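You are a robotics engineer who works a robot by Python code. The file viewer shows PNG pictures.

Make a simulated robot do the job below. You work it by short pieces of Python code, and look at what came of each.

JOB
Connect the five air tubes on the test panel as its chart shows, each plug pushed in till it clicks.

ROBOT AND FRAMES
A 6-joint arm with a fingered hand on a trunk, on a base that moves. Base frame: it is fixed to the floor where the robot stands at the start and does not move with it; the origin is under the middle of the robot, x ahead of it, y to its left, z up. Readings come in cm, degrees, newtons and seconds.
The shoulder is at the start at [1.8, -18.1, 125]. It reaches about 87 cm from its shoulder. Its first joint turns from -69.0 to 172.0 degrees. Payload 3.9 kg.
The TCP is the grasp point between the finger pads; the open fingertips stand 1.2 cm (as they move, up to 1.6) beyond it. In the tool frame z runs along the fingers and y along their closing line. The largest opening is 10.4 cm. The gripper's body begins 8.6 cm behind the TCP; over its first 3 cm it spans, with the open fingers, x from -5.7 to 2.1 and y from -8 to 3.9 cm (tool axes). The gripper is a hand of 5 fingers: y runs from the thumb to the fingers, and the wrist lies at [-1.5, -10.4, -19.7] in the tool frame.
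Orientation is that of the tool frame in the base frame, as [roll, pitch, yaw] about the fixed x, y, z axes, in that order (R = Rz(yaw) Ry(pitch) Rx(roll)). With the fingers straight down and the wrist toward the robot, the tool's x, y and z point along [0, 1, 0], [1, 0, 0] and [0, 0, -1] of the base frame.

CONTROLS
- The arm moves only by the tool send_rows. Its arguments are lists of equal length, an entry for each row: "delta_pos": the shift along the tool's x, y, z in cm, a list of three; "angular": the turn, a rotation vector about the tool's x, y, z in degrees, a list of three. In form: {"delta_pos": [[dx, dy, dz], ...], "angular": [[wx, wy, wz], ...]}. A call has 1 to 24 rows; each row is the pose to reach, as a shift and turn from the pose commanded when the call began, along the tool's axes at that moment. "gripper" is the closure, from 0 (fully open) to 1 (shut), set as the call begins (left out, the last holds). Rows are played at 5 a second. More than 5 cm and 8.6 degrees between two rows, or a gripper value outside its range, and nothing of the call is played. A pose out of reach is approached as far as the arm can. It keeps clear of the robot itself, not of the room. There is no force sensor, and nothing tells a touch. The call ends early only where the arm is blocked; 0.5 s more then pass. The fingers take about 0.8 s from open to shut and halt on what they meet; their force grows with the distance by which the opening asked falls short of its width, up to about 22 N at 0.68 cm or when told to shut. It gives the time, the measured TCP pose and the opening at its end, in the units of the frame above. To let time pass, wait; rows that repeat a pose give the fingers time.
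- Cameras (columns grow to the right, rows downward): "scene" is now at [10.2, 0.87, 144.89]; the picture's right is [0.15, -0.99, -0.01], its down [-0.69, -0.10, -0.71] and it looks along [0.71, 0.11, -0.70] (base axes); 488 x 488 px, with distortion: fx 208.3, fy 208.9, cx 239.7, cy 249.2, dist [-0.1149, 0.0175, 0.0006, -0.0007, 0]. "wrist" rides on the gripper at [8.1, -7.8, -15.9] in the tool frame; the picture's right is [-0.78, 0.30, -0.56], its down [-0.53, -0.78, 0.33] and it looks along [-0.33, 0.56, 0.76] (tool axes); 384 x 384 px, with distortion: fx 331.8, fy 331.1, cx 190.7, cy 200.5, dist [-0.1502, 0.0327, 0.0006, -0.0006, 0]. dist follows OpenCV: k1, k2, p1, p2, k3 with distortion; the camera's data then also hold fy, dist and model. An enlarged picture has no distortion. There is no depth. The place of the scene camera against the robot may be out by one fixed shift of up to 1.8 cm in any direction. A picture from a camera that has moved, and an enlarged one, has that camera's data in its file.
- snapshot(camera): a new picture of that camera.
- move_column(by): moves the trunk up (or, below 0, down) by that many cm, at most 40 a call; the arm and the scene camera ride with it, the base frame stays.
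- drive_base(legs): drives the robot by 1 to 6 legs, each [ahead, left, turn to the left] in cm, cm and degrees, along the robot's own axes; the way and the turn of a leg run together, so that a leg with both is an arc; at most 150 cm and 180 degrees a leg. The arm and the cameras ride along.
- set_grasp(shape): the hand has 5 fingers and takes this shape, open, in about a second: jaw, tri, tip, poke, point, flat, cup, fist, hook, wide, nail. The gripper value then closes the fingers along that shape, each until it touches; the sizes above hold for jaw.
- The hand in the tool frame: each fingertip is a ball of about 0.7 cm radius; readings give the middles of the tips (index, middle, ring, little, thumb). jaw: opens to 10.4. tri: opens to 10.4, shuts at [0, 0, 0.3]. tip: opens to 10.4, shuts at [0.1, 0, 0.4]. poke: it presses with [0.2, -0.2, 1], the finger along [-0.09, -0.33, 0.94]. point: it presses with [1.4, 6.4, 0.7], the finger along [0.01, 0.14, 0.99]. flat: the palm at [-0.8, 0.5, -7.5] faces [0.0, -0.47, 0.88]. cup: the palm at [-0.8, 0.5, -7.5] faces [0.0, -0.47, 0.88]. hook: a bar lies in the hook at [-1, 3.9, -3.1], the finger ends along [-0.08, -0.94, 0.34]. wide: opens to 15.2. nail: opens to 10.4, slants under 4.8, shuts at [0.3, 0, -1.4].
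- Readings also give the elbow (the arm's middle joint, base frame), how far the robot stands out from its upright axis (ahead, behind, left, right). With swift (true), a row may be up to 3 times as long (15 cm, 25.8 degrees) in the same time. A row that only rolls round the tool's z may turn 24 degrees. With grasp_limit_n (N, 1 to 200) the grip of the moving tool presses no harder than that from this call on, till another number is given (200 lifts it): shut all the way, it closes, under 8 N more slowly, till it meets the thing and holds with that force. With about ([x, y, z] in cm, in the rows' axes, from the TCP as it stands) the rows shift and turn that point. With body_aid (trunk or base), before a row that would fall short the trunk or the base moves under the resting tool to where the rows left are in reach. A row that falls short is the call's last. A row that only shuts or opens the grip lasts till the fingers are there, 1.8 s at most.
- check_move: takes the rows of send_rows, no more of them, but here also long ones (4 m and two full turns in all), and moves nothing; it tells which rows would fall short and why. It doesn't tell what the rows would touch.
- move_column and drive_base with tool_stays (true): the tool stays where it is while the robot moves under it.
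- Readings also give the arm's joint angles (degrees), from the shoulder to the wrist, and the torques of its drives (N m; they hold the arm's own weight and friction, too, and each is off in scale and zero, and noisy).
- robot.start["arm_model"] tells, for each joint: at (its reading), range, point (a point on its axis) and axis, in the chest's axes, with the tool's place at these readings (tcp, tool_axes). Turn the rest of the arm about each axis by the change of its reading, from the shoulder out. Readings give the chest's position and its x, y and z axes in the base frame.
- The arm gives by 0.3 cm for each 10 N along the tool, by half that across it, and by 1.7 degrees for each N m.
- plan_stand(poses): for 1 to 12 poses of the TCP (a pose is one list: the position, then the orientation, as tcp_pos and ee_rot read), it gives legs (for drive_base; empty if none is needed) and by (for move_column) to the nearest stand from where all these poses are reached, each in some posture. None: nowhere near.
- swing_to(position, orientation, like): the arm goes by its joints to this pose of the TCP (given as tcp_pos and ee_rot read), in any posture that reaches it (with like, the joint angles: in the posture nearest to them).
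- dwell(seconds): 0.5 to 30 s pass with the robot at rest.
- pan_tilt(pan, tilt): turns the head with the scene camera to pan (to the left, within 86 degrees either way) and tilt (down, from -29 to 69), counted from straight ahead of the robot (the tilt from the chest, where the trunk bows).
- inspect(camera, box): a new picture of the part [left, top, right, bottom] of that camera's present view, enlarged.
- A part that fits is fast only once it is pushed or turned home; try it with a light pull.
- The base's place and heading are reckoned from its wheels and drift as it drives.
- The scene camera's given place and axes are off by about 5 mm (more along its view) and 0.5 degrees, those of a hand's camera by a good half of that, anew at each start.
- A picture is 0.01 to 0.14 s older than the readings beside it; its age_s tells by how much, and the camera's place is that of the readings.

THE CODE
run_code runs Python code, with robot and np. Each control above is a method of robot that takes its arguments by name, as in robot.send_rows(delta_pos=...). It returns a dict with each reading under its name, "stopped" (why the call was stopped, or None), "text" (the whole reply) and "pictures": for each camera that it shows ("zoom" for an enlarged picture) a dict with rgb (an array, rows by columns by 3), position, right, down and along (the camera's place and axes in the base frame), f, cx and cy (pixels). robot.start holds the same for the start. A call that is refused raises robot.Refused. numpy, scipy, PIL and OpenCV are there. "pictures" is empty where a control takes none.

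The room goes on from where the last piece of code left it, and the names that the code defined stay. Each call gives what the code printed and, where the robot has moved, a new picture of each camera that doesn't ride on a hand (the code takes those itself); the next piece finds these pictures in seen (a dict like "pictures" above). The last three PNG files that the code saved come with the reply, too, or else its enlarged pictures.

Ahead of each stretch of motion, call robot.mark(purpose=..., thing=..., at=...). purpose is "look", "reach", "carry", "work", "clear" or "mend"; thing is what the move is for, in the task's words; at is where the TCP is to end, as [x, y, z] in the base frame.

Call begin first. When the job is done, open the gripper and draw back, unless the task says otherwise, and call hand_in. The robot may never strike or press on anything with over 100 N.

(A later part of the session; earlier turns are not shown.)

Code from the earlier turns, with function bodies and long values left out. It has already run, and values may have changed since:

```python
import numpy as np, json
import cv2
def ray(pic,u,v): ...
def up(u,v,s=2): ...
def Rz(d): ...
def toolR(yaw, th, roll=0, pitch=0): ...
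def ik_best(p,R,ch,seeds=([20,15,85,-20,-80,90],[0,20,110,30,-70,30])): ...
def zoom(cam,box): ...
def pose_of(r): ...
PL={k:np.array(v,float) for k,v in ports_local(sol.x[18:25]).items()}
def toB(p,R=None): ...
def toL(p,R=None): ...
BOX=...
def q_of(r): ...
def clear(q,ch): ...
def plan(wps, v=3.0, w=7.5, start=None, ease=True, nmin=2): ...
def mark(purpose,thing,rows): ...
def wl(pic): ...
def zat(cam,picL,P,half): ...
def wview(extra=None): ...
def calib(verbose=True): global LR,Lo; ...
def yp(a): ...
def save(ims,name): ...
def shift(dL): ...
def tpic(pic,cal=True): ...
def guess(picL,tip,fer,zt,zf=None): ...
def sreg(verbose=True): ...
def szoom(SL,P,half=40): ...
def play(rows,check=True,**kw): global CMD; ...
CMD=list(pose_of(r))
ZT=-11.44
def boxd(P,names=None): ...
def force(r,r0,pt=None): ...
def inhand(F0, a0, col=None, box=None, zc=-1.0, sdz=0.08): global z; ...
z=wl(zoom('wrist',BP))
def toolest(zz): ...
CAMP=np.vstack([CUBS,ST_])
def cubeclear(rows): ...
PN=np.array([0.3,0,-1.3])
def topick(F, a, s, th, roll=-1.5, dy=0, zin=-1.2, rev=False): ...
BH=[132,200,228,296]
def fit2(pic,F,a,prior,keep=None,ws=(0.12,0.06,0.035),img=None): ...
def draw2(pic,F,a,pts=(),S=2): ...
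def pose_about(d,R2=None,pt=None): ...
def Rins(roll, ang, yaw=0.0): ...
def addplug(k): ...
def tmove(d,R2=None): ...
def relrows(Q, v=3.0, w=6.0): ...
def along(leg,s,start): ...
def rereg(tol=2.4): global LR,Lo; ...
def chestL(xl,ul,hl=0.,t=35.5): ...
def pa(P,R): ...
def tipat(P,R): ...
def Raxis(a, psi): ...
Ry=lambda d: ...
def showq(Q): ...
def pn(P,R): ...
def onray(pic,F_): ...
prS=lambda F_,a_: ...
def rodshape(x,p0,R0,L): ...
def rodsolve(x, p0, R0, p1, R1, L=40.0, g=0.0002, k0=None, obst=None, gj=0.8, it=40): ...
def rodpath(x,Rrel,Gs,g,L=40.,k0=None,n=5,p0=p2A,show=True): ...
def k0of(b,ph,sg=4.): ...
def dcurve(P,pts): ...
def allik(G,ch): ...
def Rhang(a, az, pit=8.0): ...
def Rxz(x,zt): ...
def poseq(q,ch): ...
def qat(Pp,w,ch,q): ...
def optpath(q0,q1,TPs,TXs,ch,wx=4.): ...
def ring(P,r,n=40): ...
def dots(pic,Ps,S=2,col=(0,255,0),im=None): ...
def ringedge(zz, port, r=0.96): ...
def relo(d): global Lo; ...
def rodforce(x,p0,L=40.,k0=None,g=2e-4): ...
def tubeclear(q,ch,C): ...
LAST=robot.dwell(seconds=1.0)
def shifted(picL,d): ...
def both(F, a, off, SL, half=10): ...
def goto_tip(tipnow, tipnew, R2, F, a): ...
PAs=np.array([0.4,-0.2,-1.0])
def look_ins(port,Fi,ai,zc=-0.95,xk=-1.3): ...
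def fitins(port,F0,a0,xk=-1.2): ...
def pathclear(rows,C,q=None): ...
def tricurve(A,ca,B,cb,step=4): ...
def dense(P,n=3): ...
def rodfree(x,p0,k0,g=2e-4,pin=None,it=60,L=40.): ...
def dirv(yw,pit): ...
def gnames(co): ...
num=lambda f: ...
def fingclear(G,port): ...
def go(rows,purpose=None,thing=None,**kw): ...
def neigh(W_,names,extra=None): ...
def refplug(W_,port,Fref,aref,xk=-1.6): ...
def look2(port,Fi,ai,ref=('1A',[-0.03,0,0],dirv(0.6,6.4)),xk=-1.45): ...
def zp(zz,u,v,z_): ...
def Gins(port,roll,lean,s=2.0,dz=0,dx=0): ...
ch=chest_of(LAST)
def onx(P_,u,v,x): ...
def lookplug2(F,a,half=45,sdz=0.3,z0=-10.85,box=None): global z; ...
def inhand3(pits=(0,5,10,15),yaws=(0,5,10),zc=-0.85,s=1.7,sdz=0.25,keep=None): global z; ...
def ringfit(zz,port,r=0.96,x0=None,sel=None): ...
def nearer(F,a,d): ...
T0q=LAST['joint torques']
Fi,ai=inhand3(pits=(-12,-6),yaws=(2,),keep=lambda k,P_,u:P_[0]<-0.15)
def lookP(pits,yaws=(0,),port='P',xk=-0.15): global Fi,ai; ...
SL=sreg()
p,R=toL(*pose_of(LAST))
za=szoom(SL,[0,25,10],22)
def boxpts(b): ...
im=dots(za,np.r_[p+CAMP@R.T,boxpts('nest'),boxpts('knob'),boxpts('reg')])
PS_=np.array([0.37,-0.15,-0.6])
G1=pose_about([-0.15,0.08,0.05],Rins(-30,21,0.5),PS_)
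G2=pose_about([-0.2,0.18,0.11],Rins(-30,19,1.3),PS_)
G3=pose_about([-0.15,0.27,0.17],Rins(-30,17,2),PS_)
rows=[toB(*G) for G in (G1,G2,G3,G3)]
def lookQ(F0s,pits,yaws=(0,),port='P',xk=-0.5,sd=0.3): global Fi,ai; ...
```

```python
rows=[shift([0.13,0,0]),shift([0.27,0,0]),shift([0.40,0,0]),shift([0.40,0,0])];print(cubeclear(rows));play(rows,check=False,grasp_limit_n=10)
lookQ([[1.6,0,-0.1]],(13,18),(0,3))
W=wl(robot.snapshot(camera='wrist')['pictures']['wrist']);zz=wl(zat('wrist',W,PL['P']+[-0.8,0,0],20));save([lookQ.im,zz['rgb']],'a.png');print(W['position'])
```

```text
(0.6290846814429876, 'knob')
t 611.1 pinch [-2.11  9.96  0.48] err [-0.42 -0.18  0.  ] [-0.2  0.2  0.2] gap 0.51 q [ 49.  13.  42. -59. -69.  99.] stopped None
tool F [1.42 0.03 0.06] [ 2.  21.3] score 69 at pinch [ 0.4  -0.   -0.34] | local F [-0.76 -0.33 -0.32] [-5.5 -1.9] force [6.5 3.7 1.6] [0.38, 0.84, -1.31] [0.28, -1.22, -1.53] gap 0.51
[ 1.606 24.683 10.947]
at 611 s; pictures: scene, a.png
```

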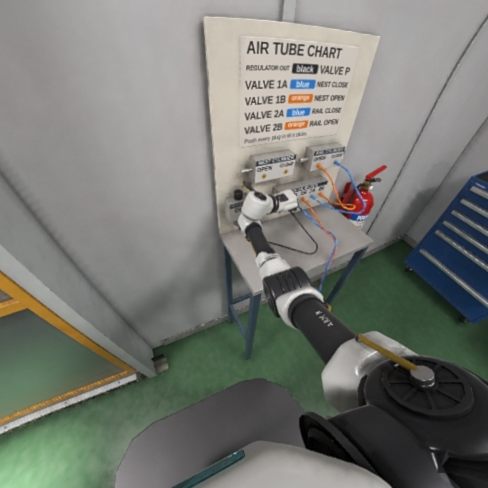

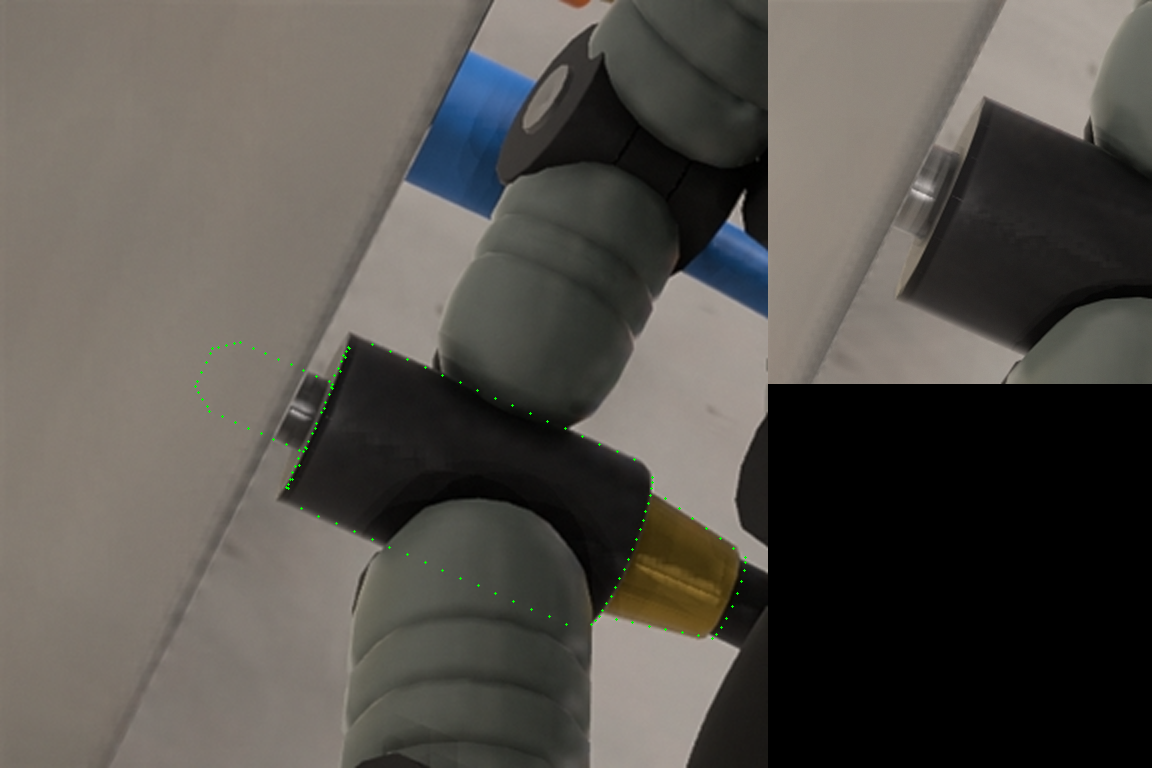

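```python
mark('work','black air tube plug into VALVE P',[shift([-1.2,-0.3,-0.6])])
rows=[shift([-0.2,0,0]),shift([-0.3,0,0]),shift([-0.7,-0.15,-0.25]),shift([-1.1,-0.35,-0.6]),shift([-1.1,-0.35,-0.6])];print(cubeclear(rows));play(rows,check=False,gripper=0.83)
lookQ([[2.3,0,-0.7],[2.3,0.2,-0.4]],(3,10,16),(-4,0,4))
W=wl(robot.snapshot(camera='wrist')['pictures']['wrist']);zz=wl(zat('wrist',W,PL['P']+[-0.8,0,0],20));save([lookQ.im,zz['rgb']],'a.png');print(W['position'])
```

```text
(0.29323109237570993, 'knob')
t 612.8 pinch [-2.85  9.59 -0.09] err [-0.07 -0.2   0.04] [-0.2  0.2  0.4] gap 1.81 q [ 46.  13.  45. -58. -69.  98.] stopped None
tool F [ 2.44 -0.06 -0.44] [ 3.4 11.9] score 81 at pinch [ 0.4  -0.18 -0.87] | local F [-0.59 -0.06 -0.21] [-2.   6.9] force [-0.1  0.8  0.1] [0.34, 1.54, -1.26] [0.2, -1.6, -1.43] gap 1.81
[ 0.92  24.513 10.407]
at 613 s; pictures: scene, a.png
```

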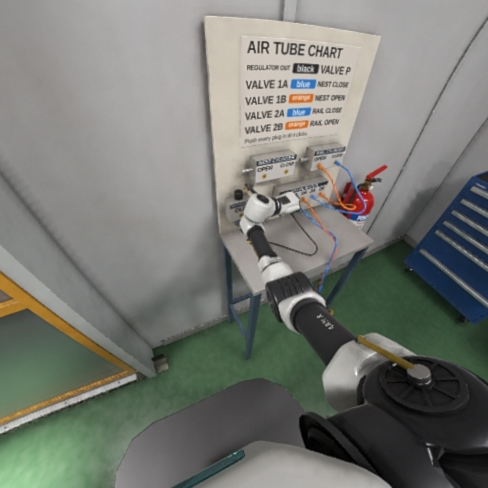

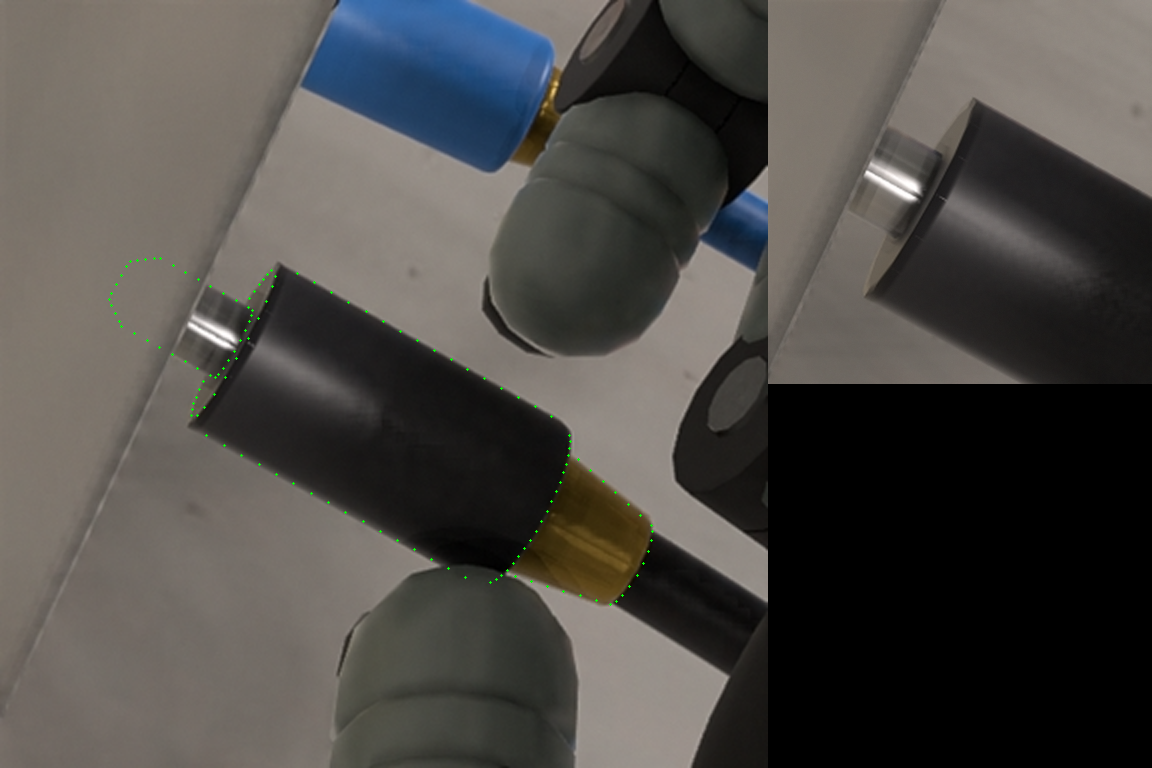

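```python
kb=zp(za,232,697,6.15);o_,d_=ray(za,*up(233,553));kt=o_+d_*(kb[0]-o_[0])/d_[0];print(kb,kt)
def camroom(G):
    P_=G[0]+CAMP@G[1].T;r_=np.maximum(0,np.linalg.norm(P_[:,:2]-kb[:2],axis=1)-1.6);h=np.maximum(0,P_[:,2]-kt[2]);return round(float(np.hypot(r_,h).min()),1),round(boxd(P_,['nest'])[0]+0.2,1)
for roll in (-29,-30,-31):
    print(roll,[camroom(pose_about([dx,0,dz],Rins(roll,l,2),PAs)) for l in (17,19) for dx,dz in ((0.1,-0.2),(1.0,0.15))])
rows=plan([toL(*tmove([0.12,-0.1,0.2],toB(np.zeros(3),Rins(-30,18.5,3))[1]))],v=0.5);play(rows,check=False)
lookQ([[2.35,0.05,-0.6]],(10,14),(0,4))
```

```text
[ 2.194 28.582  6.15 ] [ 2.194 28.574  8.844]
-29 [(1.1, 0.5), (1.4, 0.5), (1.3, 0.7), (1.5, 0.5)]
-30 [(0.8, 0.9), (1.1, 0.7), (1.0, 1.0), (1.2, 0.7)]
-31 [(0.5, 1.2), (0.8, 1.0), (0.7, 1.2), (0.8, 1.0)]
t 613.7 pinch [-2.67  9.57 -0.33] err [-0.06 -0.22 -0.03] [-0.3  0.2  0.2] gap 1.8 q [ 46.  13.  44. -59. -68. 101.] stopped None
tool F [ 2.34 -0.03 -0.64] [ 2.3 13. ] score 88 at pinch [ 0.4  -0.11 -1.09] | local F [-0.6  -0.19 -0.26] [-1.8  7.2] force [1.  0.2 0.2] [0.34, 1.54, -1.26] [0.2, -1.6, -1.43] gap 1.8
at 614 s; pictures: scene, a.png
```

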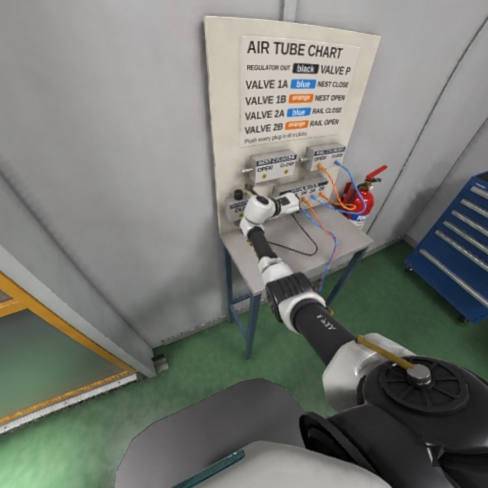

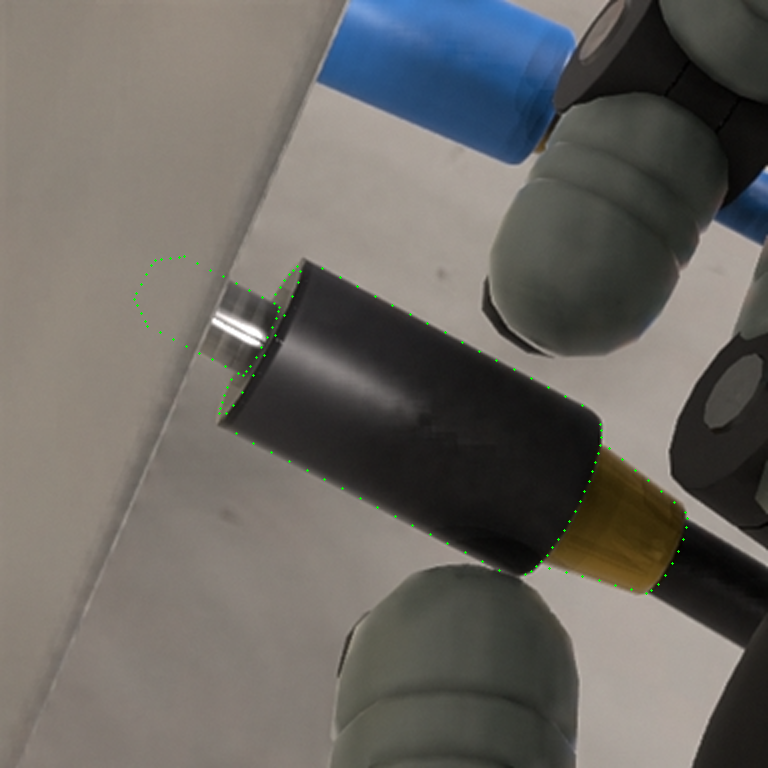

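```python
G=tmove([0,0,-0.08]);play([G,G,G],check=False,gripper=1.0,grasp_limit_n=17);T0q=LAST['joint torques']
print(LAST['fingertips'])
rows=[shift([0.03,-0.02,0.14]),shift([0.08,-0.04,0.28]),shift([0.08,-0.04,0.28])];play(rows,check=False)
lookQ([[2.35,-0.05,-0.5]],(14,18),(0,3))
```

```text
t 615.3 pinch [-2.73  9.6  -0.29] err [-0.09 -0.23 -0.05] [-0.3  0.2  0.1] gap 0.74 q [ 46.  13.  45. -59. -69. 101.] stopped None
[[0.48, 1.02, -1.39], [-0.82, -0.4, -5.6], [-2.54, -0.68, -6.24], [-3.65, -0.67, -6.89], [0.31, -1.16, -1.54]]
t 616.4 pinch [-2.49  9.61  0.01] err [ 0.06 -0.18 -0.03] [-0.2  0.4  0.1] gap 0.69 q [ 46.  13.  45. -59. -69. 100.] stopped None
tool F [ 2.2  -0.03 -0.36] [-1.2 20.7] score 68 at pinch [ 0.4   0.   -1.04] | local F [-0.57 -0.15 -0.06] [-2.6 -1.3] force [ 2.  -4.6  1.2] [0.37, 0.9, -1.43] [0.31, -1.27, -1.59] gap 0.69
at 616 s; pictures: scene, a.png
```

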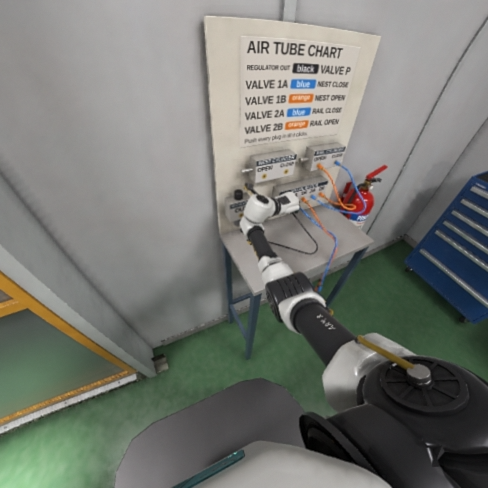

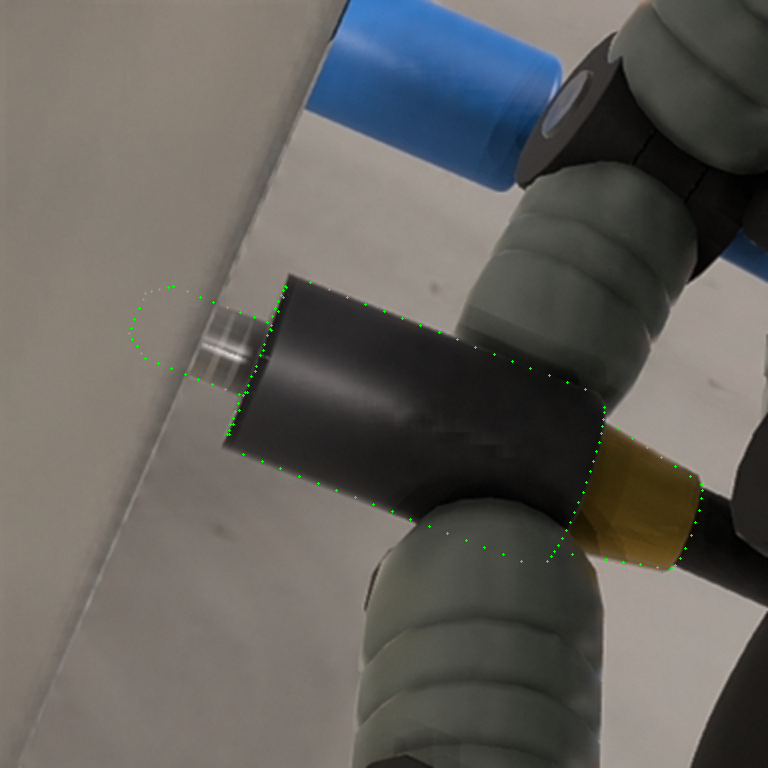

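```python
rows=[shift([0.2,-0.06,-0.03]),shift([0.45,-0.08,-0.04]),shift([0.7,-0.08,-0.04]),shift([0.95,-0.08,-0.04]),shift([0.95,-0.08,-0.04])];print(camroom(toL(*rows[-1])));mark('work','black air tube plug into VALVE P',rows);play(rows,check=False,grasp_limit_n=18)
lookQ([[2.1,-0.05,-0.5]],(16,20),(0,3))
W=wl(robot.snapshot(camera='wrist')['pictures']['wrist']);zz=wl(zat('wrist',W,PL['P']+[-0.8,0,0],20));save([lookQ.im,zz['rgb']],'a.png');print(W['position'])
```

```text
(1.2, 0.6)
t 617.9 pinch [-2.04  9.53  0.02] err [-0.44 -0.18  0.02] [-0.3  0.2  0.2] gap 0.76 q [ 48.  13.  41. -60. -68. 102.] stopped None
tool F [ 2.09 -0.2  -0.57] [-6.6 17.1] score 43 at pinch [ 0.4  -0.   -1.09] | local F [-0.11 -0.12 -0.09] [ 3.6 -0.9] force [ 8.  -1.   1.5] [0.37, 0.9, -1.43] [0.02, -1.22, -1.58] gap 0.76
[ 1.521 24.362 10.565]
at 618 s; pictures: scene, a.png
```

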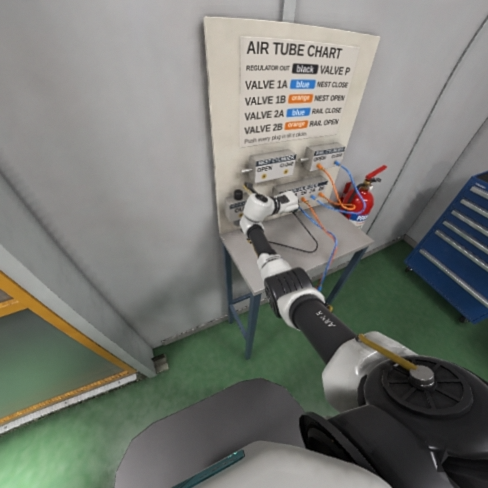

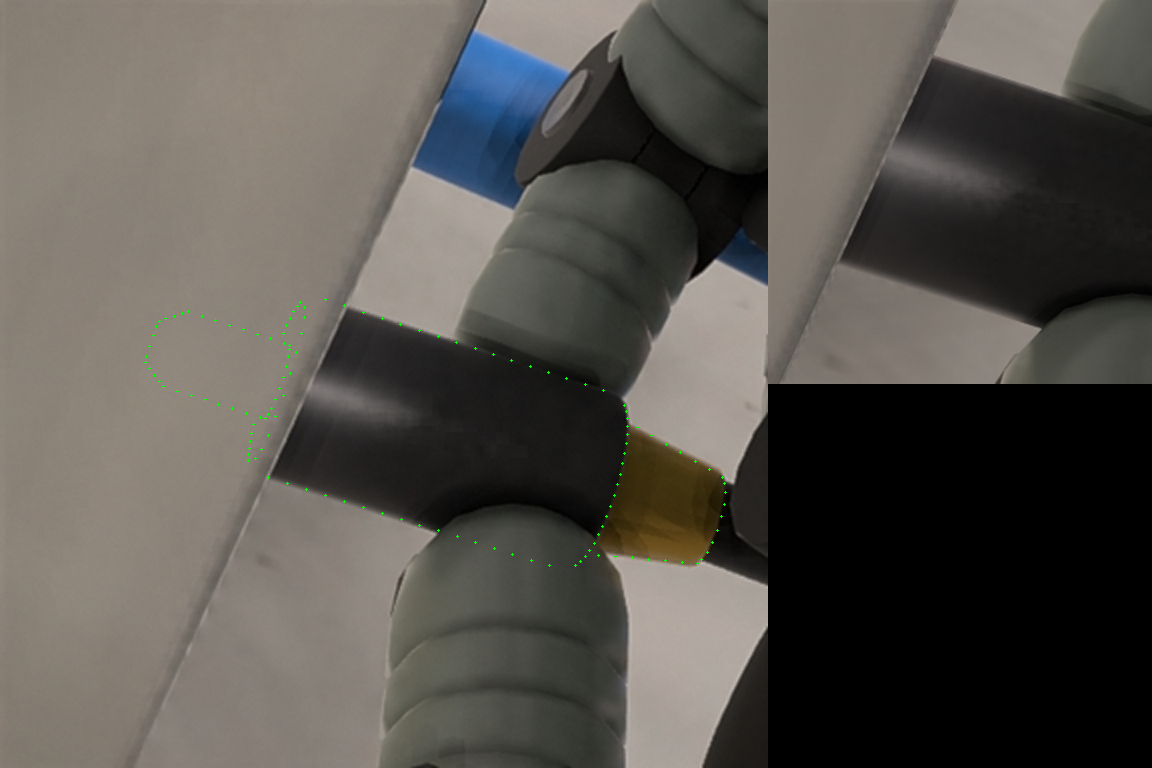

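```python
rows=[shift([0.17,0.04,-0.06]),shift([0.35,0.07,-0.11]),shift([0.35,0.07,-0.11])];play(rows,check=False)
lookQ([[2.0,-0.15,-0.55]],(16,20),(-5,0))
W=wl(robot.snapshot(camera='wrist')['pictures']['wrist']);zz=wl(zat('wrist',W,PL['P']+[-0.8,0,0],20));save([lookQ.im,zz['rgb']],'a.png');print(W['position'])
```

```text
t 618.8 pinch [-1.85  9.48 -0.1 ] err [-0.59 -0.31  0.01] [-0.3  0.1  0.1] gap 0.76 q [ 49.  13.  39. -60. -67. 103.] stopped None
tool F [ 2.1  -0.17 -0.64] [-5.4 15.9] score 44 at pinch [ 0.4  -0.01 -1.13] | local F [-0.09 -0.16 -0.14] [3.1 0.9] force [11.9 -2.1  0.7] [0.37, 0.9, -1.43] [0.02, -1.22, -1.58] gap 0.76
[ 1.557 24.295 10.456]
at 619 s; pictures: scene, a.png
```

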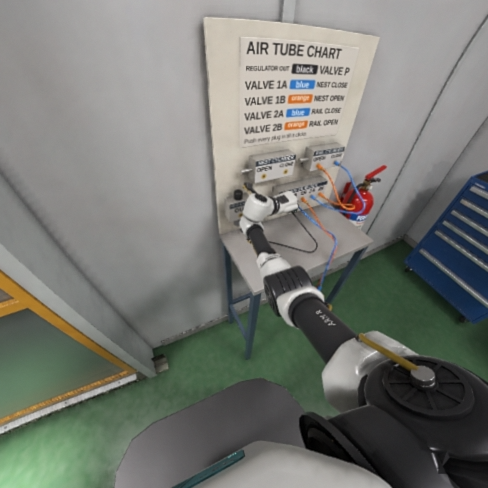

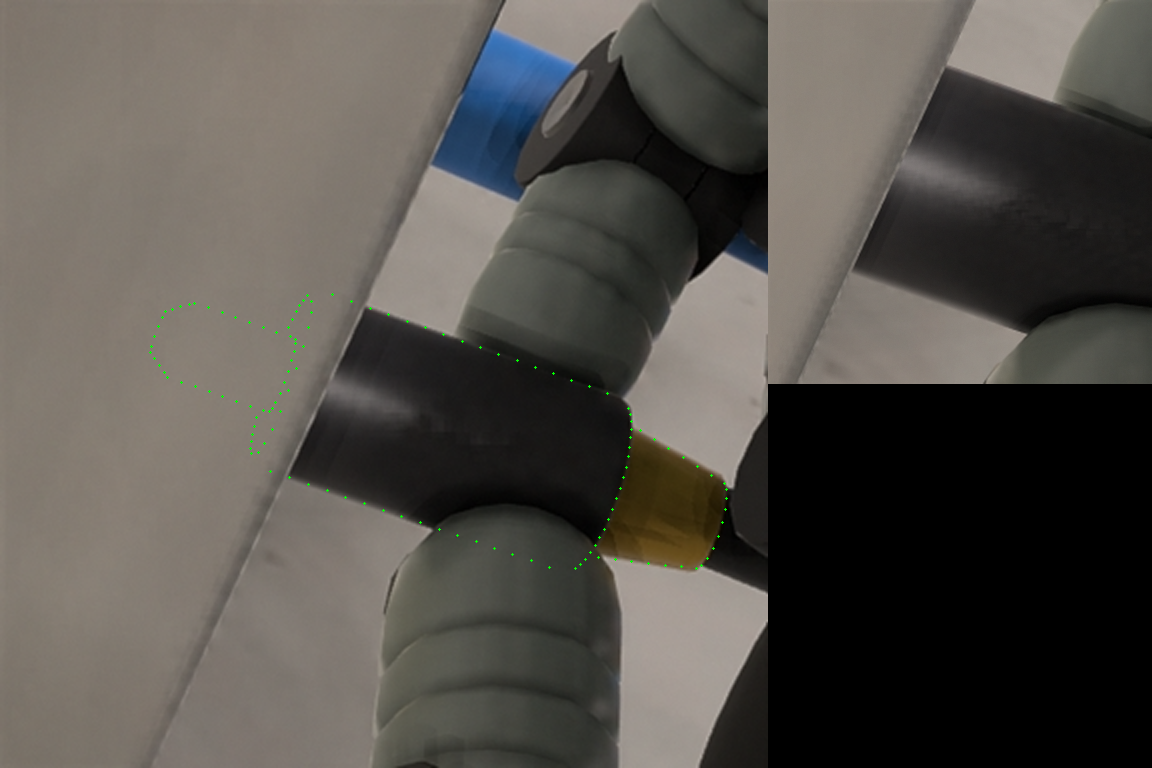

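```python
def edgegap():
    zr=zoom('wrist',BH);return zr['rgb']
e0=edgegap();rows=[shift([0.13,0.02,-0.02]),shift([0.26,0.04,-0.04]),shift([0.26,0.04,-0.04])];play(rows,check=False)
lookQ([[2.05,-0.15,-0.6]],(16,),(-5,));e1=edgegap()
save([cv2.resize(e0,None,fx=2,fy=2,interpolation=cv2.INTER_CUBIC),cv2.resize(e1,None,fx=2,fy=2,interpolation=cv2.INTER_CUBIC)],'a.png')
```

```text
t 619.7 pinch [-1.77  9.54 -0.22] err [-0.78 -0.28 -0.07] [-0.3  0.1  0.1] gap 0.77 q [ 50.  13.  38. -61. -67. 104.] stopped None
tool F [ 1.93 -0.13 -0.7 ] [-4.7 16.7] score 39 at pinch [ 0.4   0.   -1.16] | local F [-0.09 -0.06 -0.02] [2.  0.7] force [12.9 -0.5  1.8] [0.37, 0.9, -1.43] [0.02, -1.22, -1.58] gap 0.77
at 620 s; pictures: scene, a.png
```

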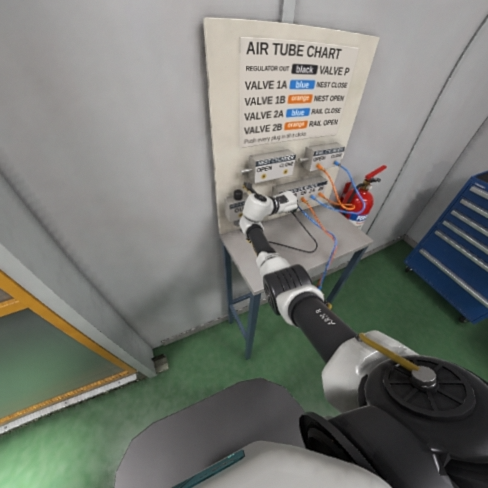

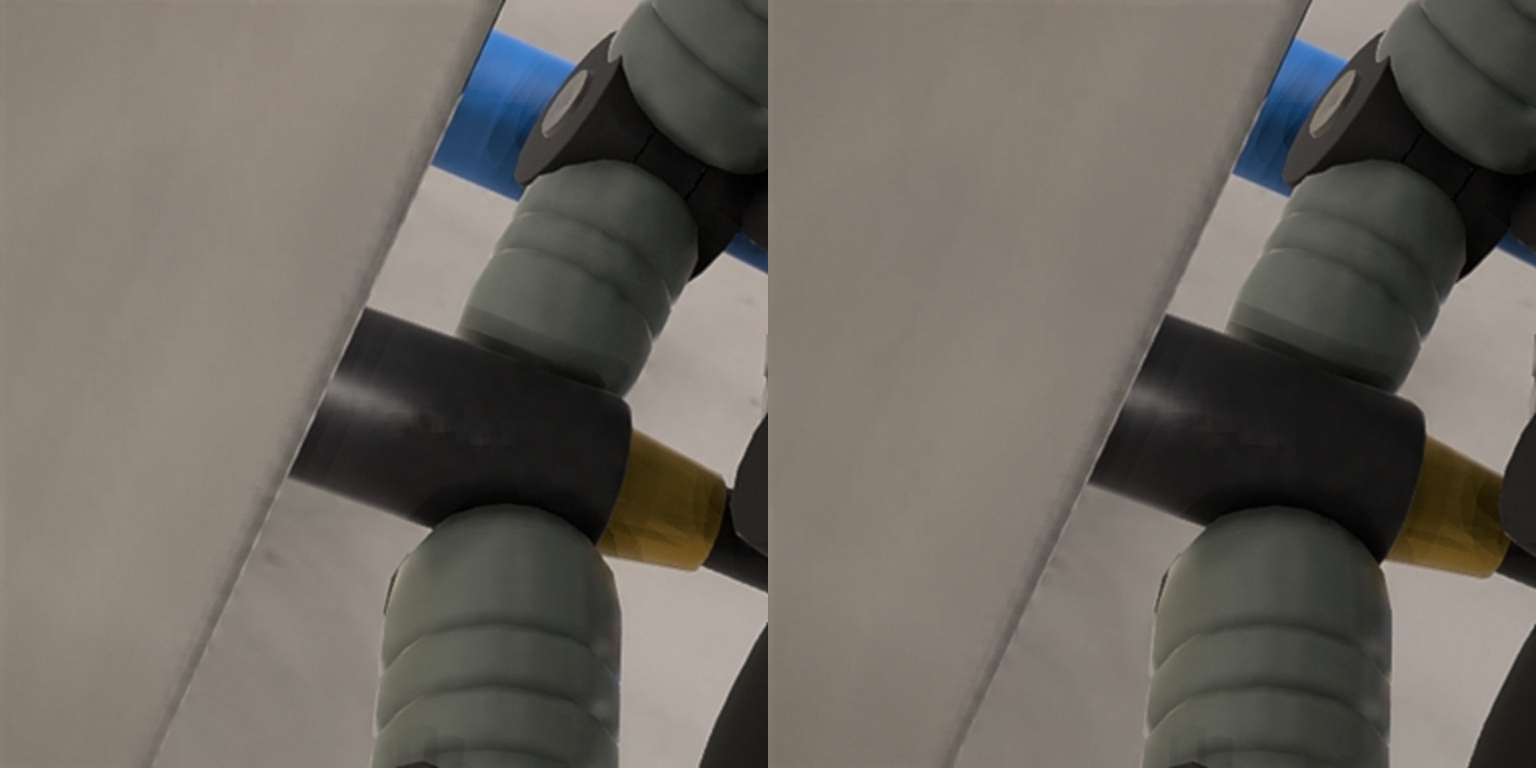

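```python
rows=[shift([-0.45,0,0]),shift([-0.9,0,0]),shift([-1.35,0,0]),shift([-1.35,0,0])];mark('work','black air tube plug in VALVE P',rows);play(rows,check=False)
lookQ([[2.3,-0.15,-0.55]],(16,),(-3,2))
W=wl(robot.snapshot(camera='wrist')['pictures']['wrist']);zz=wl(zat('wrist',W,PL['P']+[-0.8,0,0],20));save([lookQ.im,zz['rgb']],'a.png');print(W['position'])
```

```text
t 620.6 pinch [-1.98  9.6  -0.2 ] err [ 0.37 -0.22 -0.05] [-0.3  0.1  0.5] gap 0.68 q [ 47.  13.  43. -59. -68. 101.] stopped None
tool F [ 2.2  -0.03 -0.58] [-0.7 17.6] score 41 at pinch [ 0.4  -0.01 -1.15] | local F [-0.08 -0.09 -0.12] [-1.4  1.7] force [-4.5 -1.3  1.3] [0.37, 0.9, -1.43] [0.41, -1.29, -1.52] gap 0.68
[ 1.391 24.519 10.414]
at 621 s; pictures: scene, a.png
```

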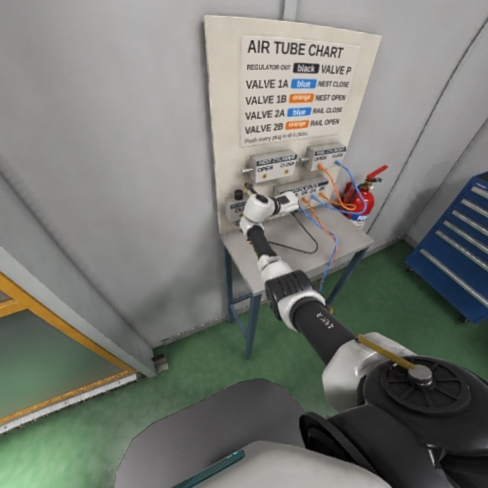

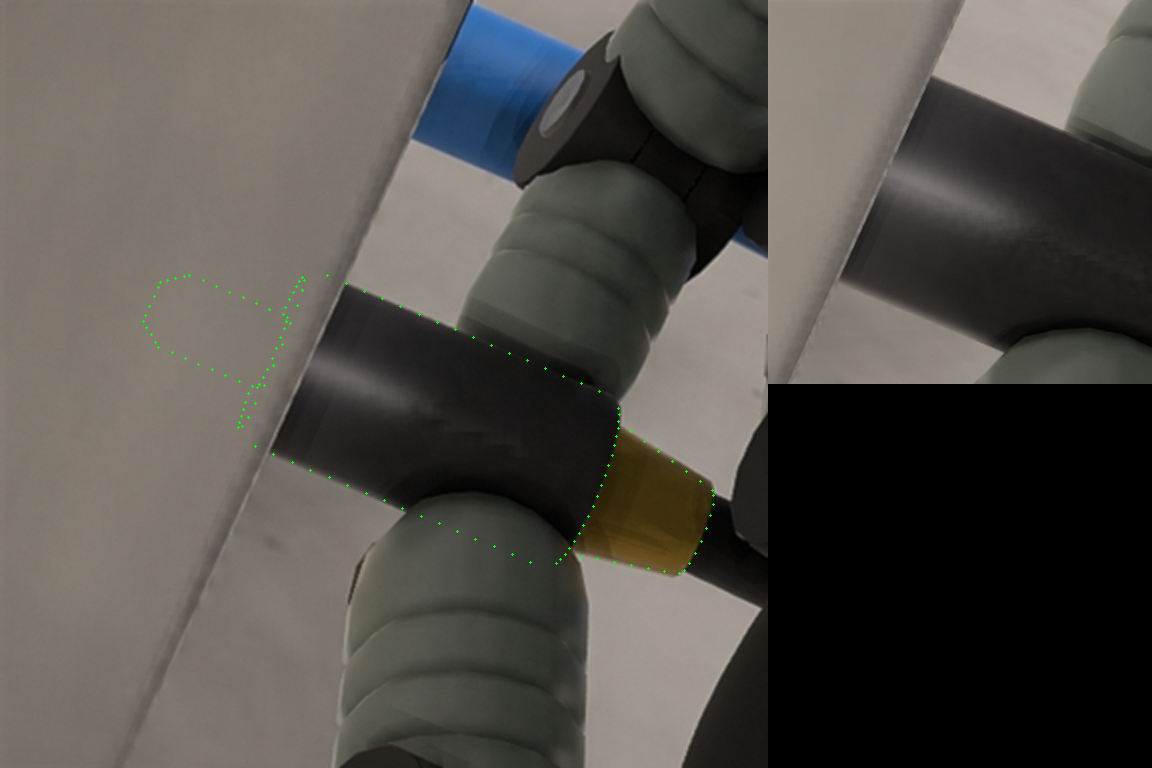

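```python
rows=[shift([-0.17,0,0]),shift([-0.33,0,0]),shift([-0.33,0,0])];play(rows,check=False)
lookQ([[2.3,-0.05,-0.55]],(17,),(0,3))
save([lookQ.im],'a.png')
```

```text
t 621.5 pinch [-2.37  9.66 -0.08] err [ 0.3  -0.16  0.07] [-0.2  0.2  0.4] gap 0.65 q [ 46.  13.  45. -59. -69. 100.] stopped None
tool F [ 2.48  0.01 -0.5 ] [ 1.  17.8] score 43 at pinch [ 0.4  -0.03 -1.17] | local F [-0.05  0.01 -0.12] [-2.8  2.4] force [-11.6  -1.9   1.3] [0.37, 0.9, -1.43] [0.57, -1.34, -1.52] gap 0.65
at 622 s; pictures: scene, a.png
```

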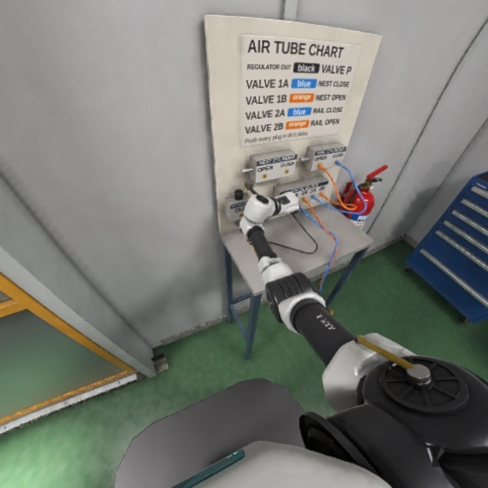

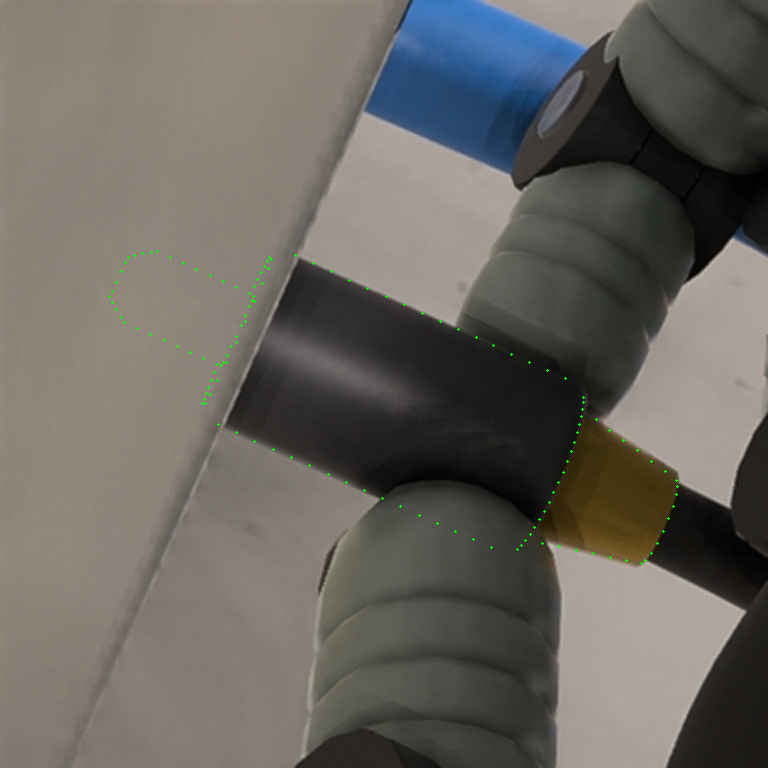

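```python
addplug('P');SL=sreg();za=szoom(SL,[-12,18,-9],50);pic=robot.snapshot(camera='wrist')['pictures']['wrist'];W=wl(pic)
save([cv2.resize(za['rgb'],None,fx=2,fy=2,interpolation=cv2.INTER_CUBIC),cv2.resize(pic['rgb'],None,fx=2,fy=2,interpolation=cv2.INTER_CUBIC)],'a.png')
```

```text
scene reg ['NC', 'NO', 'REG'] [-0.04 -0.    0.14] [0.2  0.05 0.18] rms 0.63
at 622 s; pictures: a.png
```

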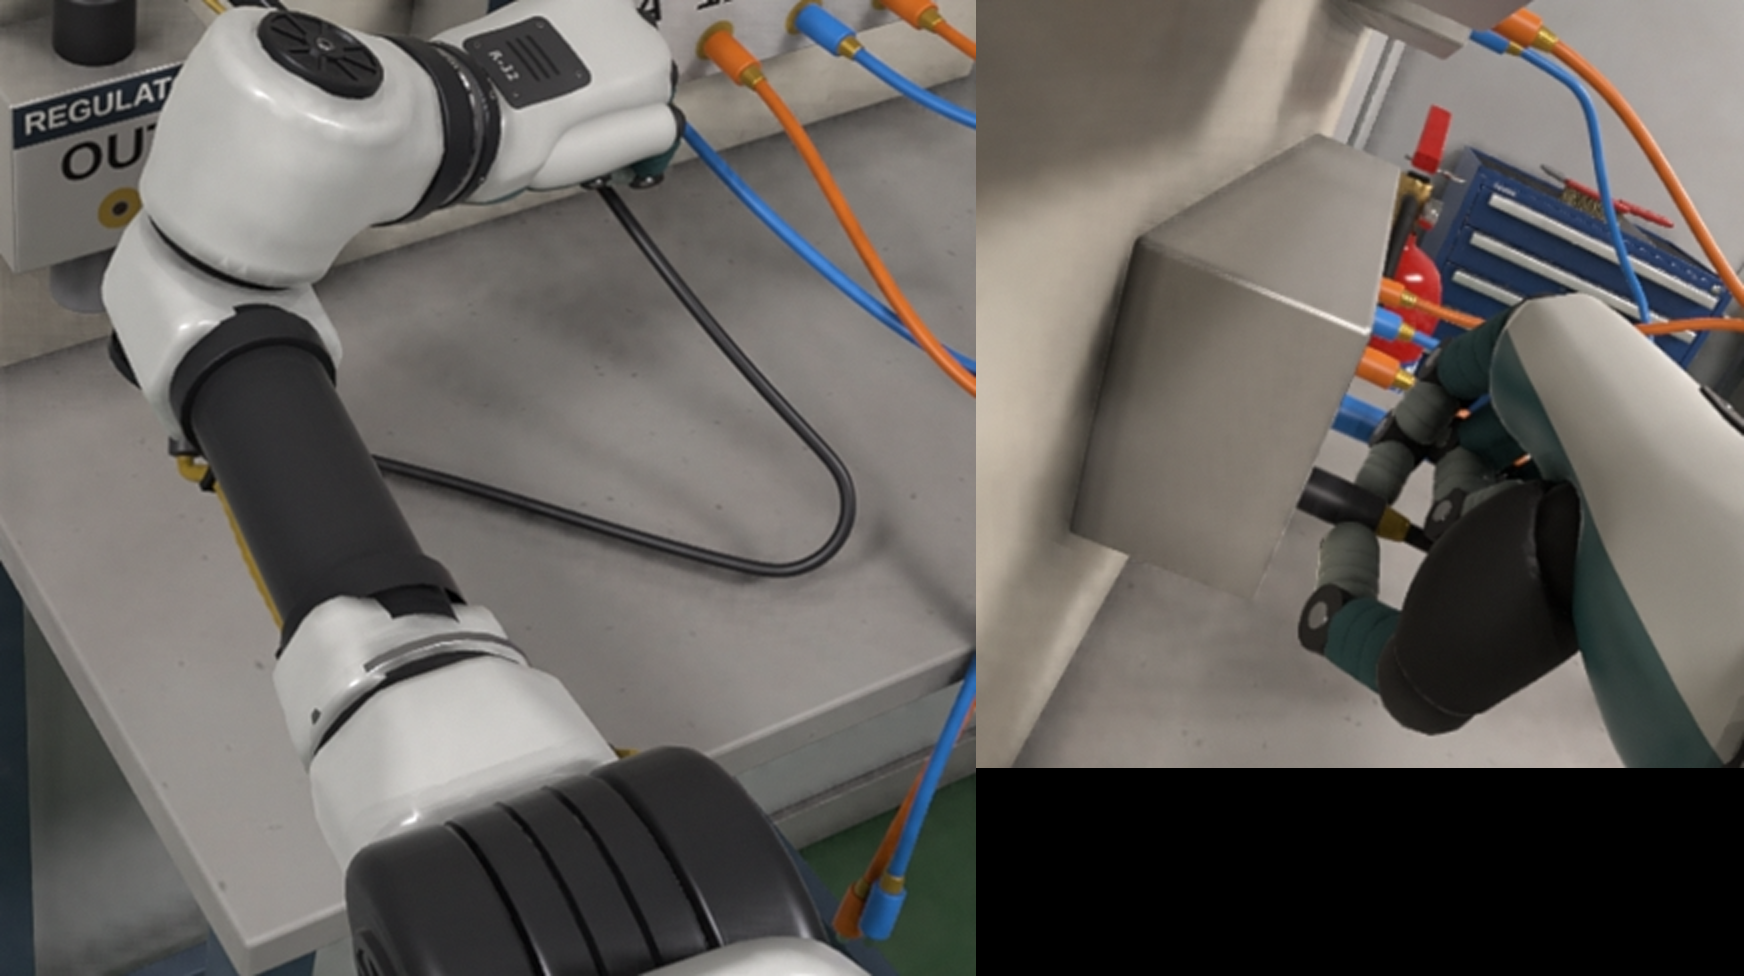

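```python
pp=[zp(za,*px,ZT+0.3) for px in [(760,572),(660,546),(570,518),(470,488),(380,462)]];print(np.round(pp,1),yp((pp[-1]-pp[1])/np.linalg.norm(pp[-1]-pp[1])))
Kg=np.array([-6.0,22.5,-7.3])
for yaw in (35,45):
  for th in (5,8):
    G=pn(Kg-[0,0,3.4],toolR(yaw,th,-2.5));q,er=ik_best(*toB(*G),ch,seeds=(q_of(LAST),));print(yaw,th,q.round(0),clear(q,ch),cubeclear([toB(*G)]))
```

```text
[[-18.9   8.7 -11.1]
 [-16.1  11.5 -11.1]
 [-13.3  14.  -11.1]
 [-10.1  16.8 -11.1]
 [ -7.2  19.5 -11.1]] [41.796  0.   ]
35 5 [ 33.  10.  70. -20. -73.  55.] (np.float64(3.5), 'cam', 'reg') (3.9131509736154952, 'reg')
35 8 [ 31.  11.  72. -17. -71.  56.] (np.float64(4.1), 'cam', 'reg') (4.539644021325031, 'reg')
45 5 [ 31.  12.  73. -12. -70.  45.] (np.float64(4.2), 'knuckle', 'reg') (5.873868305428956, 'reg')
45 8 [ 30.  13.  75.  -9. -69.  46.] (np.float64(4.1), 'little', 'table') (6.405784860570968, 'reg')
at 622 s; pictures: none, as the robot has not moved
```

```python
mark('clear','black air tube plug in VALVE P',[shift([0.4,0,0])]);play([shift([0.4,0,0])]*3,check=False,gripper=0.8)
p,R=toL(*CMD);P0=p+R@PN
rows=plan([pn(P0+[-0.9,0.5,0.9],R),pn(P0+[-3.3,1.6,1.8],Rins(-29,19,1)),pn([-8,15.5,0.5],Rz(12)@Rins(-15,14)),pn([-5.5,21.2,-7.0],toolR(42,6,-2.5))],v=2.6,w=6.5)
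print([camroom(toL(*G)) for G in rows],cubeclear(rows[3:]));go(rows,'reach','second plug of the black air tube')
pic=robot.snapshot(camera='wrist')['pictures']['wrist'];W=wl(pic);SL=sreg();za=szoom(SL,PL['P']+[-1,-2,0],16)
save([cv2.resize(pic['rgb'],None,fx=2,fy=2,interpolation=cv2.INTER_CUBIC),cv2.resize(za['rgb'],None,fx=1.6,fy=1.6,interpolation=cv2.INTER_CUBIC)],'a.png')
```

```text
t 622.6 pinch [-2.38  9.62 -0.2 ] err [-0.1  -0.2  -0.05] [-0.2  0.3  0.2] gap 2.18 q [ 47.  13.  43. -59. -68. 101.] stopped None
[(1.8, 1.3), (3.6, 2.6), (5.5, 4.5), (6.9, 5.7), (7.7, 6.5), (7.9, 7.1), (7.7, 8.0), (7.2, 8.9), (6.9, 9.4), (6.6, 9.7), (6.4, 9.8)] (5.260973610584014, 'reg')
rows 11 clear (0.1, 'cam', 'knob') margin 29 err 0.00 maxdq 12 q2max 15 q [ 33.  14.  76. -11. -76.  46.] OK
t 625.4 pinch [-5.56 21.13 -6.86] err [-0.05 -0.07  0.14] [ 0.  -0.   0.2] gap 2.16 q [ 33.  14.  76. -11. -76.  46.] stopped None
scene reg ['NC', 'NO', 'REG'] [-0.05  0.01  0.14] [0.2  0.05 0.19] rms 0.65
at 625 s; pictures: scene, a.png
```

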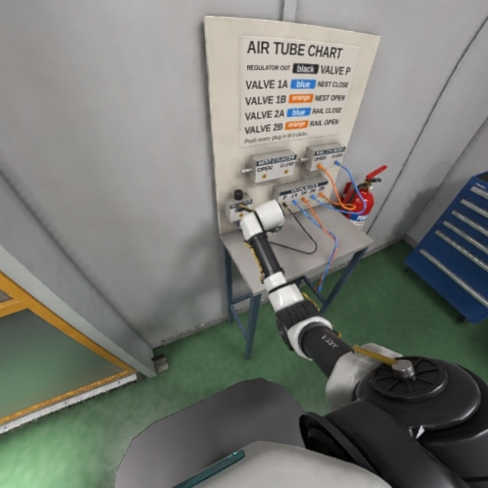

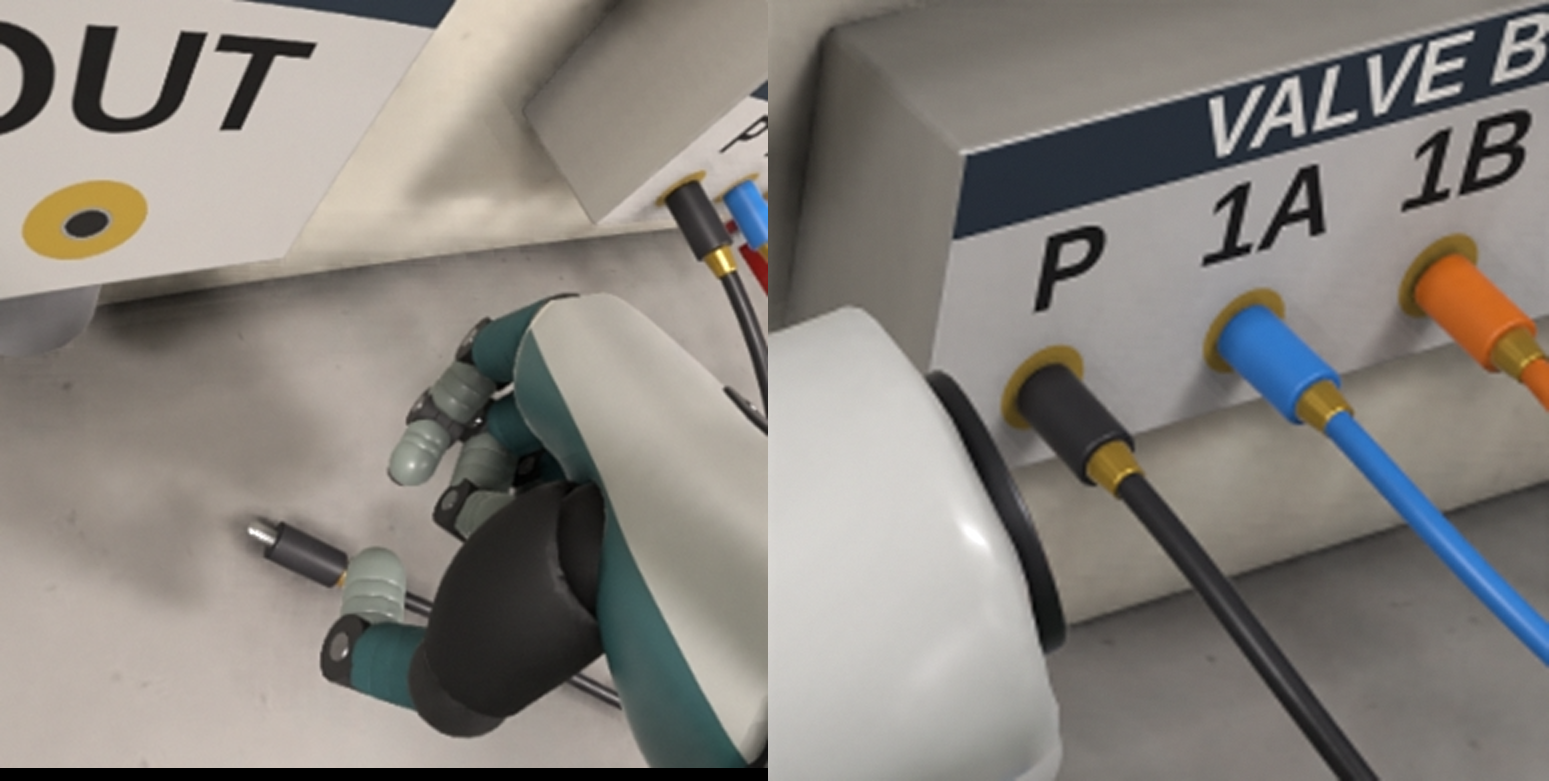

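```python
wview();calib();pic=robot.snapshot(camera='wrist')['pictures']['wrist'];W=wl(pic)
zz=wl(zat('wrist',W,PL['REG'],42));oR=ringfit(zz,'REG')
F2,a2=guess(W,(250,528),(355,580),-10.8);F2,a2=lookplug2(F2,a2)
Gp=topick(F2,a2,1.9,6,roll=-2.5,zin=-1.1);print(Gp[0]+Gp[1]@PN,cubeclear([toB(*Gp)]));q,er=ik_best(*toB(*Gp),ch,seeds=(q_of(LAST),));print(q.round(0),clear(q,ch))
for roll in (-20,-10,0,10,20,30):
    out=[]
    for l in (8,12,16):
        G=Gins('REG',roll,l);q,er=ik_best(*toB(*G),ch,seeds=([49,4,64,-24,-94,90],));out.append(('%.1f %s'%cubeclear([toB(*G)]),q.round(0).tolist(),clear(q,ch)[0]))
    print(roll,out)
save([z['im']],'a.png')
```

```text
ports seen ['REG']
views 26 rms 0.42 dt [-0.086 -0.367 -0.241] [0.038 0.029 0.036] dr [-0.391 -0.076 -0.043] s 0.0029 
 Lo [67.166  6.698 97.433] [0.107 0.078 0.053] [ 0.225 -0.053 -6.509] last e [-0.013 -0.037  0.007] [-0.03   0.005 -0.026]
REG ring offset [ 0.001  0.074 -0.071] along view 0.03 blur -0.55 n 72 rms 0.30 sd [0.04 0.02 0.05 0.6 ]
plug [ -4.46  22.32 -11.66] [40.9 -5.4] score 56 | tool F [ 1.53 -0.5   3.8 ] [0.98  0.018 0.199] at pinch [ 0.3  -0.52  3.55]
[ -5.754  21.189 -11.613] (4.975270168504925, 'reg')
[ 31.  13.  70. -13. -68.  50.] (np.float64(3.4), 'little', 'table')
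-20 [('4.9 panel', [52.0, -5.0, 44.0, -60.0, -89.0, 93.0], np.float64(1.2)), ('5.2 panel', [49.0, -5.0, 49.0, -60.0, -87.0, 93.0], np.float64(1.5)), ('5.7 panel', [46.0, -5.0, 54.0, -60.0, -85.0, 94.0], np.float64(1.7))]
-10 [('2.5 panel', [53.0, -3.0, 48.0, -49.0, -92.0, 89.0], np.float64(1.1)), ('2.8 panel', [50.0, -3.0, 53.0, -49.0, -90.0, 90.0], np.float64(1.5)), ('3.5 panel', [48.0, -3.0, 58.0, -49.0, -88.0, 91.0], np.float64(1.7))]
0 [('-0.1 panel', [55.0, -0.0, 51.0, -37.0, -95.0, 87.0], np.float64(-0.5)), ('0.9 panel', [52.0, -0.0, 56.0, -37.0, -94.0, 88.0], np.float64(0.4)), ('2.1 panel', [49.0, -1.0, 61.0, -37.0, -92.0, 89.0], np.float64(1.5))]
10 [('-0.6 panel', [56.0, 3.0, 53.0, -25.0, -99.0, 86.0], np.float64(-1.2)), ('0.6 panel', [53.0, 3.0, 58.0, -25.0, -97.0, 88.0], np.float64(-0.0)), ('1.9 panel', [50.0, 3.0, 63.0, -25.0, -96.0, 89.0], np.float64(1.2))]
20 [('-0.6 panel', [58.0, 6.0, 54.0, -13.0, -101.0, 86.0], np.float64(-1.2)), ('0.6 panel', [54.0, 6.0, 59.0, -13.0, -101.0, 88.0], np.float64(0.0)), ('1.9 panel', [52.0, 6.0, 64.0, -13.0, -99.0, 90.0], np.float64(1.2))]
30 [('-0.6 panel', [59.0, 10.0, 53.0, -1.0, -103.0, 87.0], np.float64(-1.2)), ('0.6 panel', [56.0, 10.0, 59.0, -0.0, -103.0, 90.0], np.float64(-0.0)), ('1.1 rod2', [52.0, 10.0, 64.0, 0.0, -102.0, 92.0], np.float64(0.3))]
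at 625 s; pictures: a.png
```

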